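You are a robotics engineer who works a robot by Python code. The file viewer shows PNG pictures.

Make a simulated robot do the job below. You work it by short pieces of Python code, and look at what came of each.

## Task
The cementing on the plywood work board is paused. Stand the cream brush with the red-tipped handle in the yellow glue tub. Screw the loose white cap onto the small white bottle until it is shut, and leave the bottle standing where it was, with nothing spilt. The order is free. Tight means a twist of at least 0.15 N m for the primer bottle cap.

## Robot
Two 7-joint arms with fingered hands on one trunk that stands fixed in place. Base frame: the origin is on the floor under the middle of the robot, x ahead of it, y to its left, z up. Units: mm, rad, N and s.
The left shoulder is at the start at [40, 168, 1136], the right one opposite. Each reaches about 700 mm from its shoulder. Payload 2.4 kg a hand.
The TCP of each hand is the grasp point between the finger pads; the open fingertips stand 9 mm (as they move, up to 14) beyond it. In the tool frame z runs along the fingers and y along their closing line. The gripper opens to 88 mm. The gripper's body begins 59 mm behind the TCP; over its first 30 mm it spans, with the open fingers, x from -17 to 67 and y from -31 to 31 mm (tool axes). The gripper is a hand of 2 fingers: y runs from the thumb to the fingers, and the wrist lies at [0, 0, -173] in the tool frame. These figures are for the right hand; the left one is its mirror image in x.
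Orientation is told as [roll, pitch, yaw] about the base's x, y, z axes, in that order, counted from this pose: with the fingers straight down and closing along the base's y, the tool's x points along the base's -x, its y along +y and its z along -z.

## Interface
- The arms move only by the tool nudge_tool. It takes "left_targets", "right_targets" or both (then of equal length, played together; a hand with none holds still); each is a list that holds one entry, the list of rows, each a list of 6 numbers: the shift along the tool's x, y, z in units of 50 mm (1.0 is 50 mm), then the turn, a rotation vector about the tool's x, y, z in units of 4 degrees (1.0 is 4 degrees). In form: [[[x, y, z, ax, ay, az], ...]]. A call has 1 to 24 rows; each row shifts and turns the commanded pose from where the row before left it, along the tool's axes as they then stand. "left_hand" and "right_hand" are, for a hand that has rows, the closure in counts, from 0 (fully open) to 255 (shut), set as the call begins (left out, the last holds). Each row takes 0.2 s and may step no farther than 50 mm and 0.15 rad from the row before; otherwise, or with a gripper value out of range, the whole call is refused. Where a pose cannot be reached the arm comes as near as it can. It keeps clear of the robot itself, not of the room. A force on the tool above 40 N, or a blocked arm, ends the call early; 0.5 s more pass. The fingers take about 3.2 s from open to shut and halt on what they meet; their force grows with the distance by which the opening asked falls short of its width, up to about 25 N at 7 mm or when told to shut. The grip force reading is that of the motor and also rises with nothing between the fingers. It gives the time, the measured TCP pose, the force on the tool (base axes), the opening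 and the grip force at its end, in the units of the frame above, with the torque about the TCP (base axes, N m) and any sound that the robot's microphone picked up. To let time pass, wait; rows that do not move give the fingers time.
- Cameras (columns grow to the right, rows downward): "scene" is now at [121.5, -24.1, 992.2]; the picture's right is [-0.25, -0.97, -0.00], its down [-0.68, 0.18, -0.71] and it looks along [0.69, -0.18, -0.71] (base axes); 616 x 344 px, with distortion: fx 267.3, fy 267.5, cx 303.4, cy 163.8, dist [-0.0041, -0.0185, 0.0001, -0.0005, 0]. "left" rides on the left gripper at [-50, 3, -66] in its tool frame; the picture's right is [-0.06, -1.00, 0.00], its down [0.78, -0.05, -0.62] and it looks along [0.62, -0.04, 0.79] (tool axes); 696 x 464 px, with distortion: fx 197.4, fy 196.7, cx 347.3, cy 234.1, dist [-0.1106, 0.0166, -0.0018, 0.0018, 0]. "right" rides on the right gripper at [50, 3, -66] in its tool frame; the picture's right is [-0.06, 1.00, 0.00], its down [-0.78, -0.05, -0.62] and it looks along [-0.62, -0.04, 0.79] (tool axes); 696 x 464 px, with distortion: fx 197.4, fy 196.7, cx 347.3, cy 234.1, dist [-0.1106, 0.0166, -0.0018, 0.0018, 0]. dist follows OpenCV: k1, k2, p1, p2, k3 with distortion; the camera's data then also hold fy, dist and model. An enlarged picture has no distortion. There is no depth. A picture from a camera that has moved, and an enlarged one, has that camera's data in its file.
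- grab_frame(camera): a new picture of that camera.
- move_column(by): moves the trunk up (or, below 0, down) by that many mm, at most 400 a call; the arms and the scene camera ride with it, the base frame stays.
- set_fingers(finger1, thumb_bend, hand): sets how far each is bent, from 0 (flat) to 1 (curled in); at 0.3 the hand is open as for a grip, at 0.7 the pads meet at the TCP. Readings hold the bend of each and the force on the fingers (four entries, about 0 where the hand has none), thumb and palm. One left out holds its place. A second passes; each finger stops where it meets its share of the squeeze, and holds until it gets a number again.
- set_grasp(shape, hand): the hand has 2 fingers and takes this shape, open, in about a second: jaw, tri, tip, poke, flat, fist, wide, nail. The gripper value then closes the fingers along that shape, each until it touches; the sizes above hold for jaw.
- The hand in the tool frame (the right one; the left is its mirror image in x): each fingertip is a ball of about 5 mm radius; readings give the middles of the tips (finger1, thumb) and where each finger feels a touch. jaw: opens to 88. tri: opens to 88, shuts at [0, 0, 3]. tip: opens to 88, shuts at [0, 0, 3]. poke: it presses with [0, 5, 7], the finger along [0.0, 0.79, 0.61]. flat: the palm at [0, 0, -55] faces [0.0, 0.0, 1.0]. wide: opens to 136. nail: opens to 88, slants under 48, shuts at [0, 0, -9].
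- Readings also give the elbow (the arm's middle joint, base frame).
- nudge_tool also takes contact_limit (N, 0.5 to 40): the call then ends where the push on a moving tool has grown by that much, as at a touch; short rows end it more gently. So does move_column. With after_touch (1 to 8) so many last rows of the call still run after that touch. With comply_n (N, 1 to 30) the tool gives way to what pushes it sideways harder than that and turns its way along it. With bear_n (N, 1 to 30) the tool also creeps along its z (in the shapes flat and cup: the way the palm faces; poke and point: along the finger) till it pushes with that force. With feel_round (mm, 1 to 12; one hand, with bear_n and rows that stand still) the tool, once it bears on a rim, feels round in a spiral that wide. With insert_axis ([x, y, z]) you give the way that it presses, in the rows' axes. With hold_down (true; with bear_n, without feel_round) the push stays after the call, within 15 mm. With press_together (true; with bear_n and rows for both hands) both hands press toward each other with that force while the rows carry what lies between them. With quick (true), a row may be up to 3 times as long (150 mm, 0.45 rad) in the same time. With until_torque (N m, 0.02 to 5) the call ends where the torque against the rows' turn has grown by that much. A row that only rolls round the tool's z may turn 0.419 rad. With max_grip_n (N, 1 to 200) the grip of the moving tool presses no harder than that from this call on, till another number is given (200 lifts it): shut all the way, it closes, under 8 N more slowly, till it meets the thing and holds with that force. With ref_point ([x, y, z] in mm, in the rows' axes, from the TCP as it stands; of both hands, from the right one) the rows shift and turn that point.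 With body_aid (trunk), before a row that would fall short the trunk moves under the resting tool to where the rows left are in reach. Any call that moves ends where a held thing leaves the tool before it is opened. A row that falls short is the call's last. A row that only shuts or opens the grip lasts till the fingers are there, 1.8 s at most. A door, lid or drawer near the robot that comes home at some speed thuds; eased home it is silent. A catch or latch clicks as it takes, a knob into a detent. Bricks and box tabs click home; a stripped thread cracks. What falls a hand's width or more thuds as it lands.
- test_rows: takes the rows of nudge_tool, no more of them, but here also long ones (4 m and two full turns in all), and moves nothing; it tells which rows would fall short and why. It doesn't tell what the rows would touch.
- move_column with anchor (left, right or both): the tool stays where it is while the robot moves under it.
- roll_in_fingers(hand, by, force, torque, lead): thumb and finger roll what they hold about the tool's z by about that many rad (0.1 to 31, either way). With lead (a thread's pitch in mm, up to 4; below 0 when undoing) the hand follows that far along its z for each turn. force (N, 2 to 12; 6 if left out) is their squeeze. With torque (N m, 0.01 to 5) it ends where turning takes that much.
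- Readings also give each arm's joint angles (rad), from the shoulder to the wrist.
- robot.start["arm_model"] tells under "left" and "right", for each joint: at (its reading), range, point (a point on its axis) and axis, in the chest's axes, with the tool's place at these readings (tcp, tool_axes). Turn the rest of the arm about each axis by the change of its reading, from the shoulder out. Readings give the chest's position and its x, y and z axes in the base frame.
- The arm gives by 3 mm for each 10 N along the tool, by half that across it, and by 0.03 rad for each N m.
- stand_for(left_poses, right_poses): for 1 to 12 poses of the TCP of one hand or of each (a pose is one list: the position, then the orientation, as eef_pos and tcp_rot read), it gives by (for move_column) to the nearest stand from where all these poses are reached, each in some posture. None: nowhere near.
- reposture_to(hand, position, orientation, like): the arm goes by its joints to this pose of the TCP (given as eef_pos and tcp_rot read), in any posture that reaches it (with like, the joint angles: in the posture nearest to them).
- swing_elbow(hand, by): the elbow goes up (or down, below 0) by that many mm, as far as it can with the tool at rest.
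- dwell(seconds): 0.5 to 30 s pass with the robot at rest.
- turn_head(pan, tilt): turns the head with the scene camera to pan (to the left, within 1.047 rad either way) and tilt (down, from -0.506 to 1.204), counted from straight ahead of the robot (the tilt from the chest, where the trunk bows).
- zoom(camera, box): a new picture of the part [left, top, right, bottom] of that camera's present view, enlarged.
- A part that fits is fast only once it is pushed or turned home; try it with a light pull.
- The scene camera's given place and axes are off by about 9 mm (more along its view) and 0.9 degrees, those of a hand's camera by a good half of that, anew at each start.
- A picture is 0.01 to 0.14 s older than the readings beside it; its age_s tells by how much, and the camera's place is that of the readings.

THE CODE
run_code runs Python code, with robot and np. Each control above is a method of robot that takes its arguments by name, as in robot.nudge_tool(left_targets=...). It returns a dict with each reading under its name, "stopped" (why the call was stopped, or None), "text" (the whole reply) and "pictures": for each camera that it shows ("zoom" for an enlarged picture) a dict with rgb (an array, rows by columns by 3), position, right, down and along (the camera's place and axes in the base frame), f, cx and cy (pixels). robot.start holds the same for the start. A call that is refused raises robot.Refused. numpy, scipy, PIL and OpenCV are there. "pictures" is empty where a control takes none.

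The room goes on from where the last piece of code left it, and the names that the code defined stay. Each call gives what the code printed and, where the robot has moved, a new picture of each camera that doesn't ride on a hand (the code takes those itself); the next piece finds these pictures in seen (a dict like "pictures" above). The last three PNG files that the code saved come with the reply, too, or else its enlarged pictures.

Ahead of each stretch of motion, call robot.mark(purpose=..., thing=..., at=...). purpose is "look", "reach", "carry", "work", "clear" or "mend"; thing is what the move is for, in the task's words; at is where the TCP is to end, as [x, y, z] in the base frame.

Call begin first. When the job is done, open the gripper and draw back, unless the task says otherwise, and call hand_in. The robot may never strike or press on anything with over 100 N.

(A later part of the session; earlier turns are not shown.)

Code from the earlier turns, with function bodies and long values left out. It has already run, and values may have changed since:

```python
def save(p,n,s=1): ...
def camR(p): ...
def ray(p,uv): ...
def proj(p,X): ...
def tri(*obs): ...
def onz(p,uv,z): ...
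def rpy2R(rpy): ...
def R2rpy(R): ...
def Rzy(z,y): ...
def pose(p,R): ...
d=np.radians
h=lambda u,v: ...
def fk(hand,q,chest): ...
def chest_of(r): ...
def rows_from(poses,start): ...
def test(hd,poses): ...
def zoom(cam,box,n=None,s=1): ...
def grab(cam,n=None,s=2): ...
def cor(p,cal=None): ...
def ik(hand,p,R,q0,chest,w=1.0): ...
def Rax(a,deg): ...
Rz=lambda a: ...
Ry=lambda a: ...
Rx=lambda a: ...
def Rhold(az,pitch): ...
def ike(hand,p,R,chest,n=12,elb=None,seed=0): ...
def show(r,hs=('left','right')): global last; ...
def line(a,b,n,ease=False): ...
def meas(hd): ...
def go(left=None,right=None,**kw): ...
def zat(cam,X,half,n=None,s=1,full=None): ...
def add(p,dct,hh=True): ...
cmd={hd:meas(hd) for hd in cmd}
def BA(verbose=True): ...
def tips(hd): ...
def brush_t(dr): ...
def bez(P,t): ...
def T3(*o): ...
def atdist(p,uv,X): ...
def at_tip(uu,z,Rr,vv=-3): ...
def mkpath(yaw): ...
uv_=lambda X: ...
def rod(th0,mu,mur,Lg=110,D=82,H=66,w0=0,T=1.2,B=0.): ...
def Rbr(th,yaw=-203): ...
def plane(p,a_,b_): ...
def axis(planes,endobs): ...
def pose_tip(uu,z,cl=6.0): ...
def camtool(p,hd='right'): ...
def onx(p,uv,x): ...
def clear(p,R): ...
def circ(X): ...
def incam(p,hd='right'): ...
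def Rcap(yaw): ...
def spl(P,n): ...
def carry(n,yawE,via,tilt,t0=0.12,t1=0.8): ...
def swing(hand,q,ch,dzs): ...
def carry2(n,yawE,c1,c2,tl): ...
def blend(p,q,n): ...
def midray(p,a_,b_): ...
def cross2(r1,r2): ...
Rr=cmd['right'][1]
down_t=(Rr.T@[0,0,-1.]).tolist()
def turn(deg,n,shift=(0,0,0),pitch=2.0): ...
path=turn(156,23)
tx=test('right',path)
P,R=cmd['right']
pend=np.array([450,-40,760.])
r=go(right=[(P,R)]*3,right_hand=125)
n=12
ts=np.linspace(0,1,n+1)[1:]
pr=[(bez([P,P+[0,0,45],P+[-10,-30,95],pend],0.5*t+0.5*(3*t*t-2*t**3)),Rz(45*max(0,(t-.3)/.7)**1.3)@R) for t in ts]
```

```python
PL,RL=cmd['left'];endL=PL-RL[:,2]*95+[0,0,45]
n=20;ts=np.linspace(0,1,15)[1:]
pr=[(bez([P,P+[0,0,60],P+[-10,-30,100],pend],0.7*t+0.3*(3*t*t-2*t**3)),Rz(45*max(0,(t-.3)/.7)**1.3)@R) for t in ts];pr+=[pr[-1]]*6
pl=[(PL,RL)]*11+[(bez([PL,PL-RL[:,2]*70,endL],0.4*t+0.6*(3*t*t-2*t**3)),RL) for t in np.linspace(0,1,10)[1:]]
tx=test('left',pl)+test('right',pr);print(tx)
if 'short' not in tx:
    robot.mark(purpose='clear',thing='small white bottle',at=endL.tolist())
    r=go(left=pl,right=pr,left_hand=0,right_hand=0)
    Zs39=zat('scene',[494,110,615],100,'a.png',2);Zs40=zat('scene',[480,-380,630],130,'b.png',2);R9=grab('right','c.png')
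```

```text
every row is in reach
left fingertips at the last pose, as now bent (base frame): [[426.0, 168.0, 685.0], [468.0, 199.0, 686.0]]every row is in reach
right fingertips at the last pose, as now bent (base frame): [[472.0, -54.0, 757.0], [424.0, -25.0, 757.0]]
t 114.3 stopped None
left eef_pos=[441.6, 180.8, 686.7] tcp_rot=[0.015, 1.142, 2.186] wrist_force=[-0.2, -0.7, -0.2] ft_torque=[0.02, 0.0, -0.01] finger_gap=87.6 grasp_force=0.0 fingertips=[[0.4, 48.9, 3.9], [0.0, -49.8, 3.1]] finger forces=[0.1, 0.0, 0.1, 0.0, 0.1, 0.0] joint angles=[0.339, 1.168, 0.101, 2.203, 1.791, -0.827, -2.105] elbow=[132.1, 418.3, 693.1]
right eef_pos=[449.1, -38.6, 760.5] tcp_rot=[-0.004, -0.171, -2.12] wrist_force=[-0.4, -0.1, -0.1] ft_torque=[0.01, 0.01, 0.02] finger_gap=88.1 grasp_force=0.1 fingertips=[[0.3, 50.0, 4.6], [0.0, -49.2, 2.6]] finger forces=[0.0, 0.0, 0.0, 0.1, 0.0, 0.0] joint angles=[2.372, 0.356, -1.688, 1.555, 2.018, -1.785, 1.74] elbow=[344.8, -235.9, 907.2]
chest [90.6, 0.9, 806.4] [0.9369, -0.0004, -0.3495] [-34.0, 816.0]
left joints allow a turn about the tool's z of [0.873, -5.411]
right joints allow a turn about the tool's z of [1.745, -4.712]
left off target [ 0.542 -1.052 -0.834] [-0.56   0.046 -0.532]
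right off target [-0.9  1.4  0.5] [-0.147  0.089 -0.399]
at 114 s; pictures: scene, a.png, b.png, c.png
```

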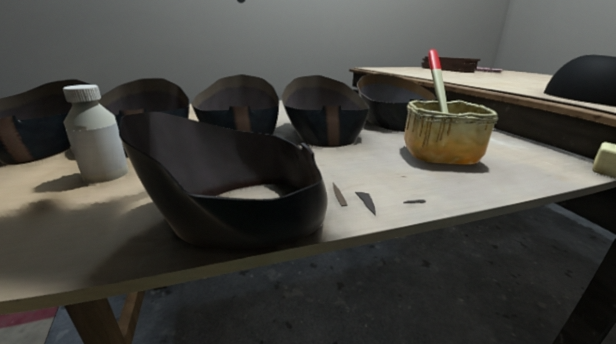

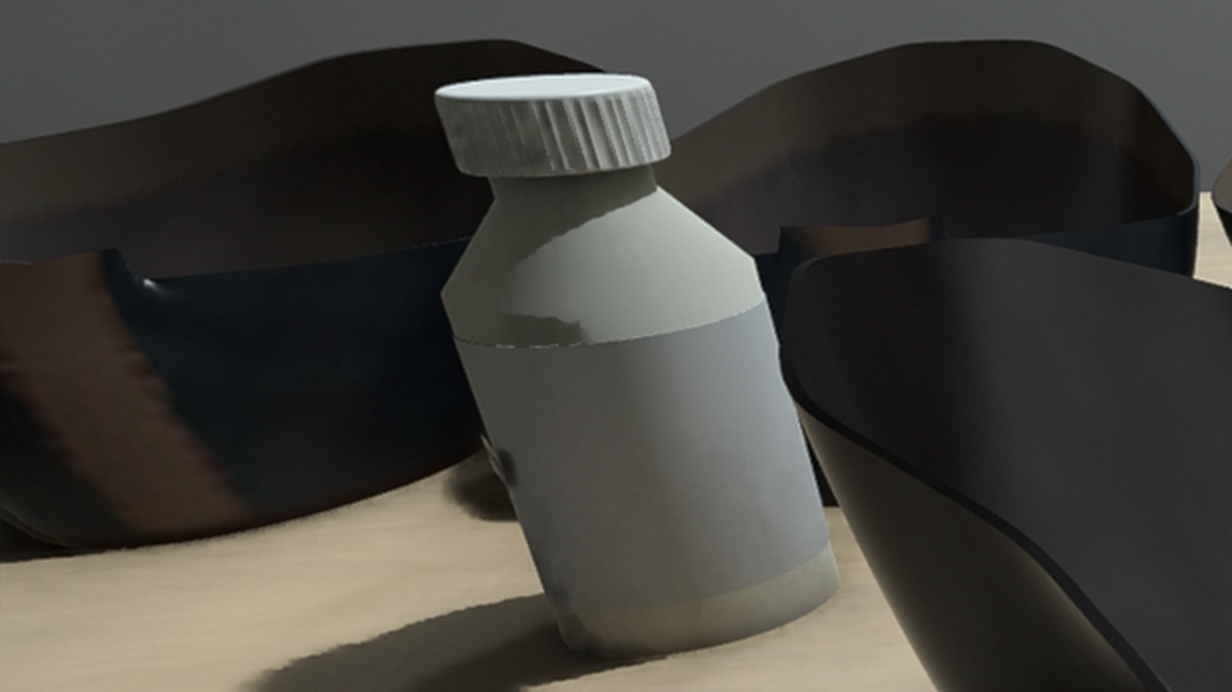

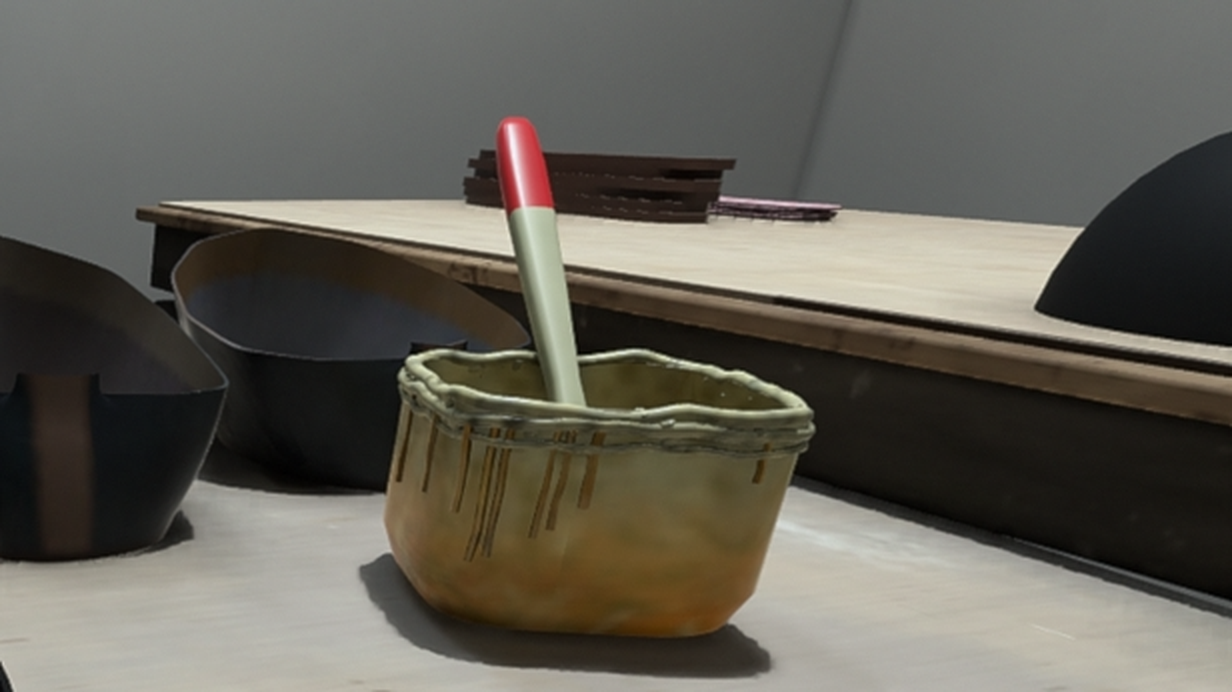

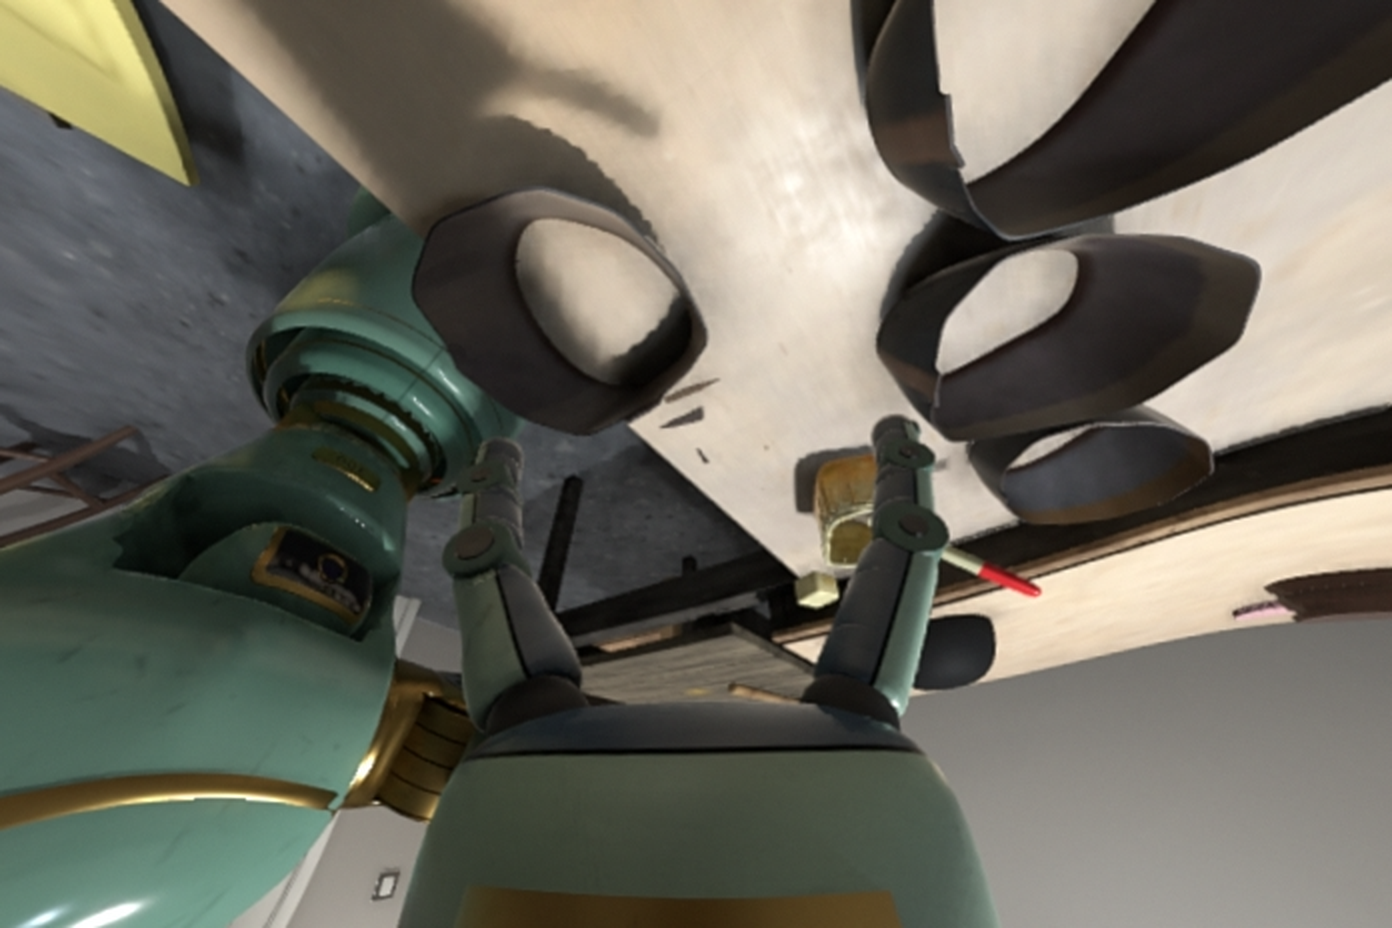

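```python
L9=grab('left','a.png');Zl41=zat('left',[497,112,620],110,'b.png',2,L9);Zr41=zoom('right',[340,170,560,320],'c.png',2)
```

```text
at 114 s; pictures: a.png, b.png, c.png
```

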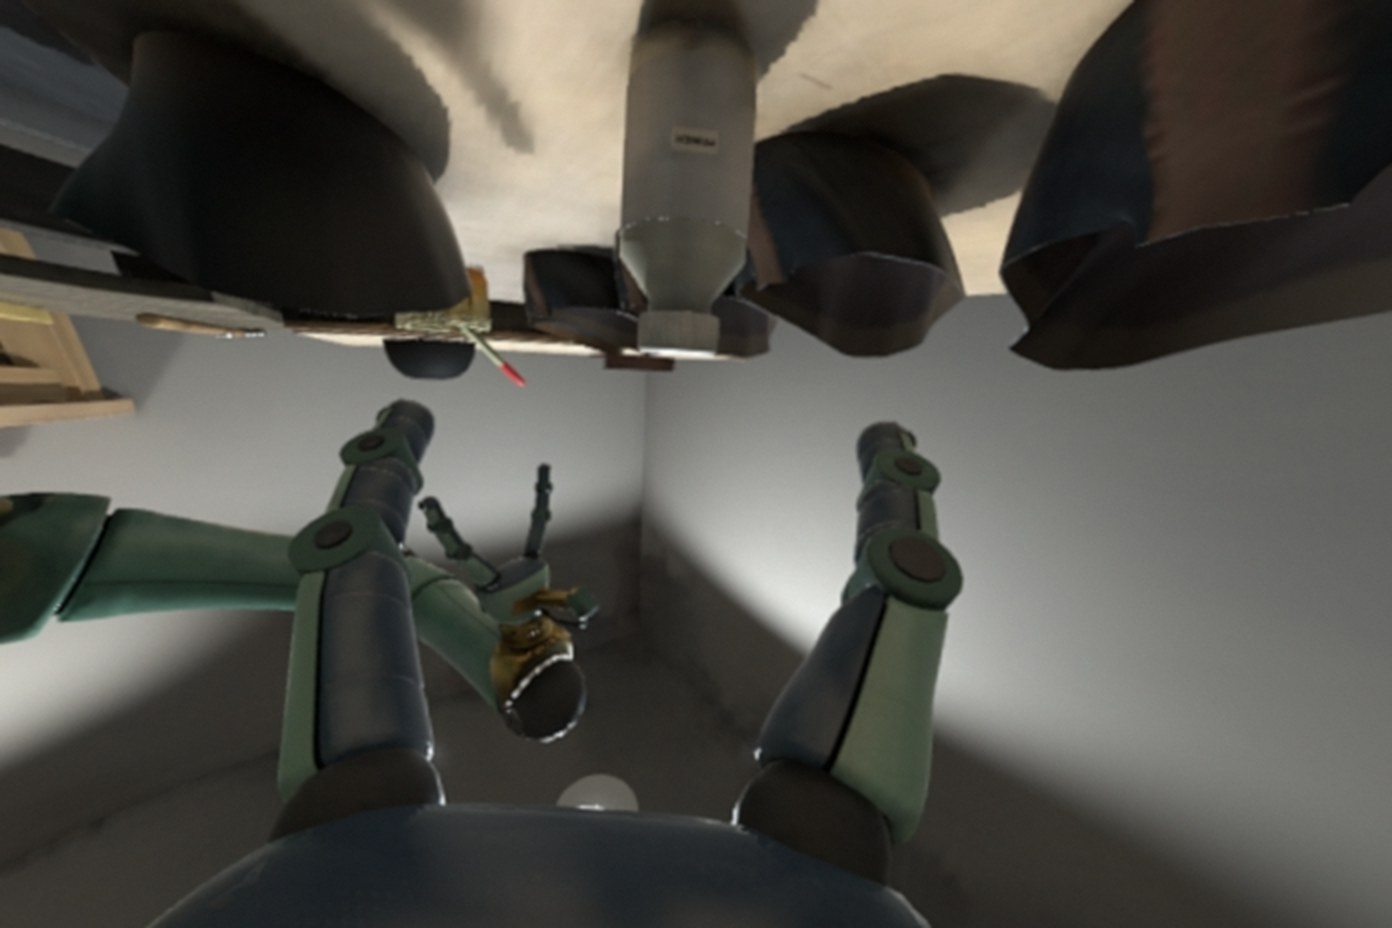

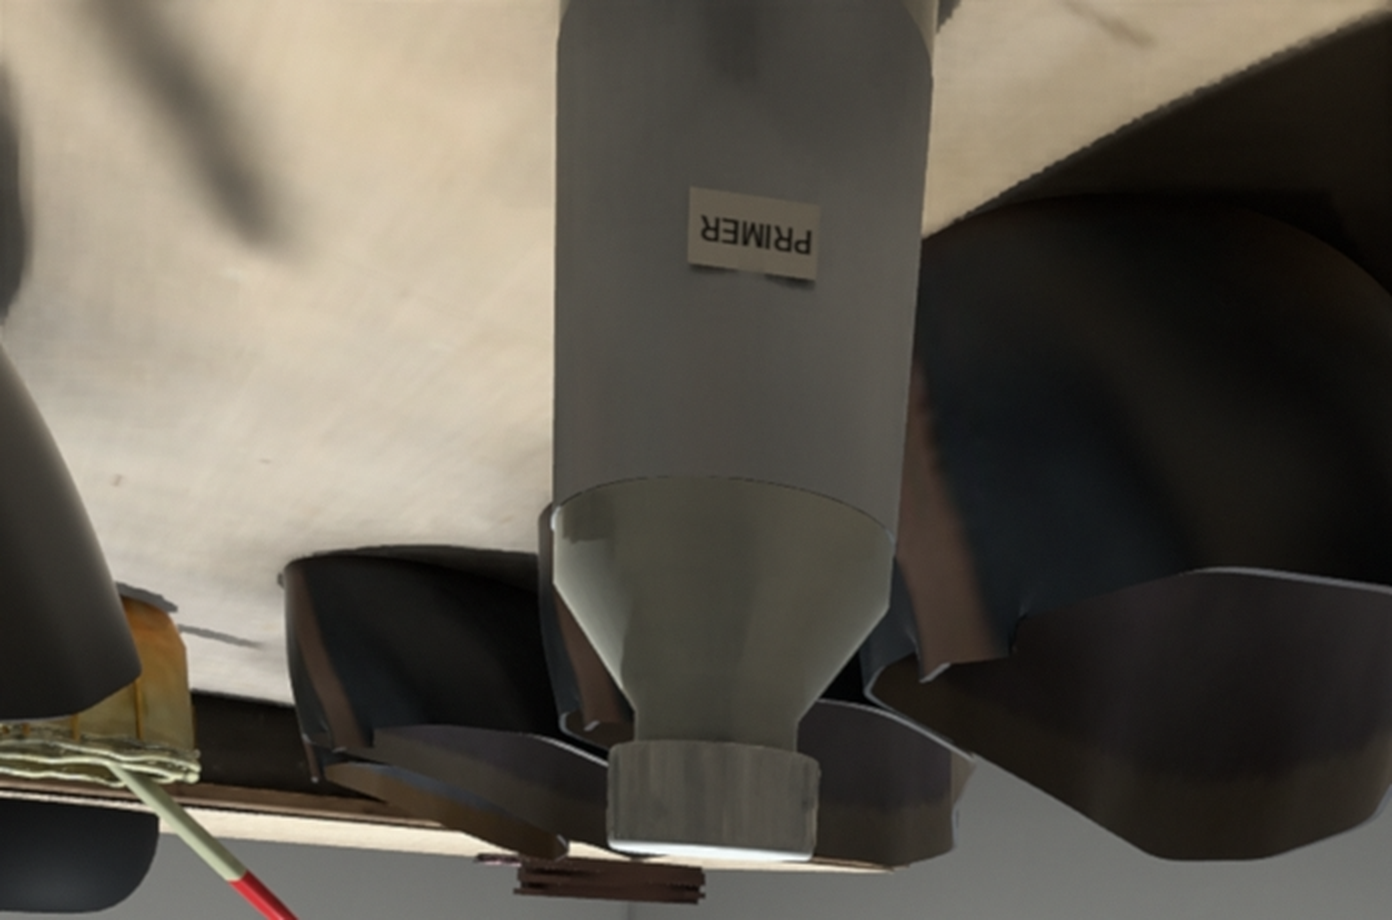

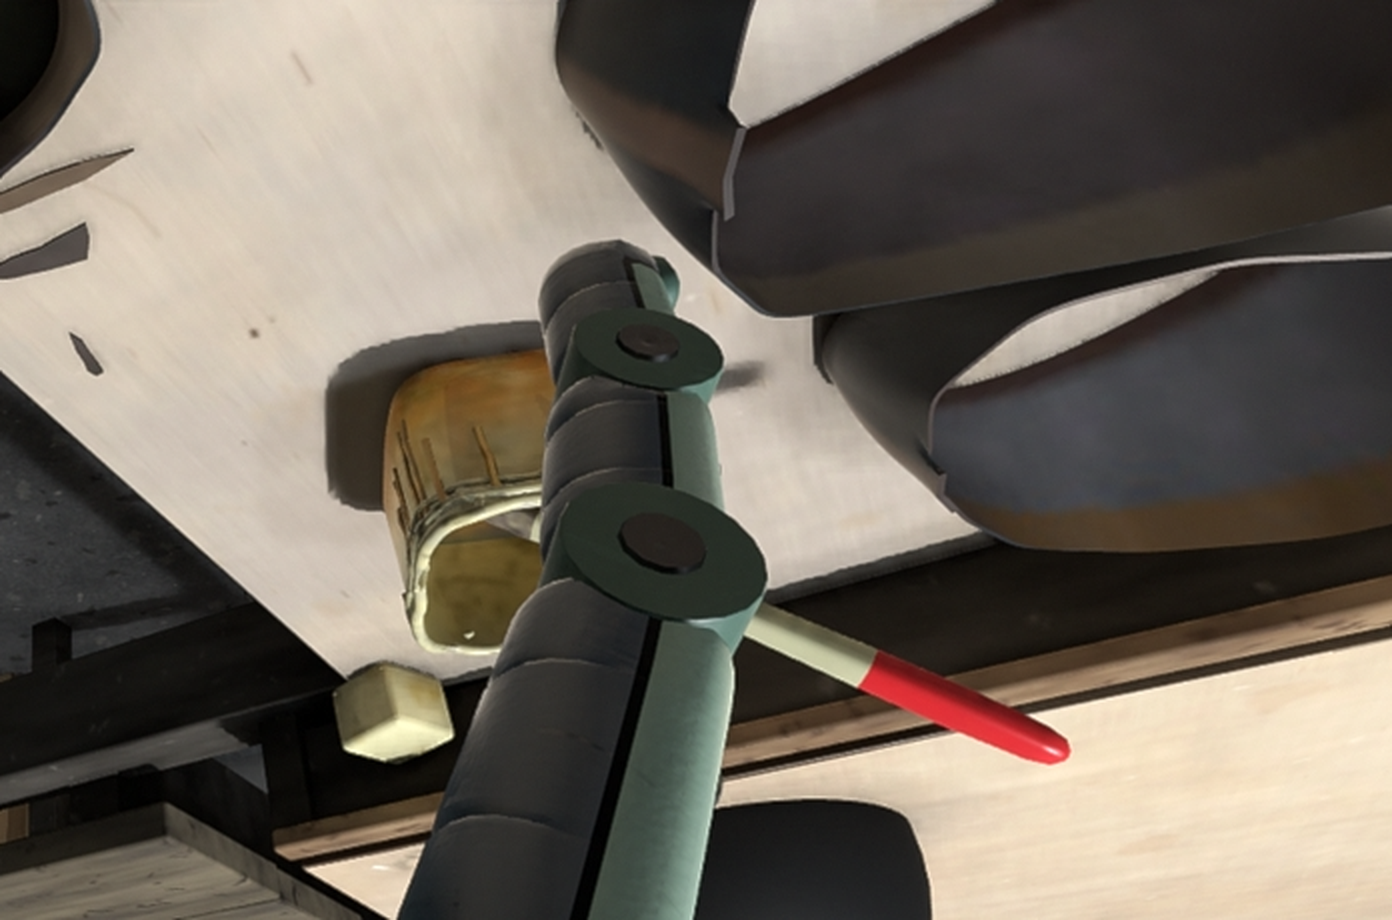

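Request:
hand_in()

```text
Handed in.
```

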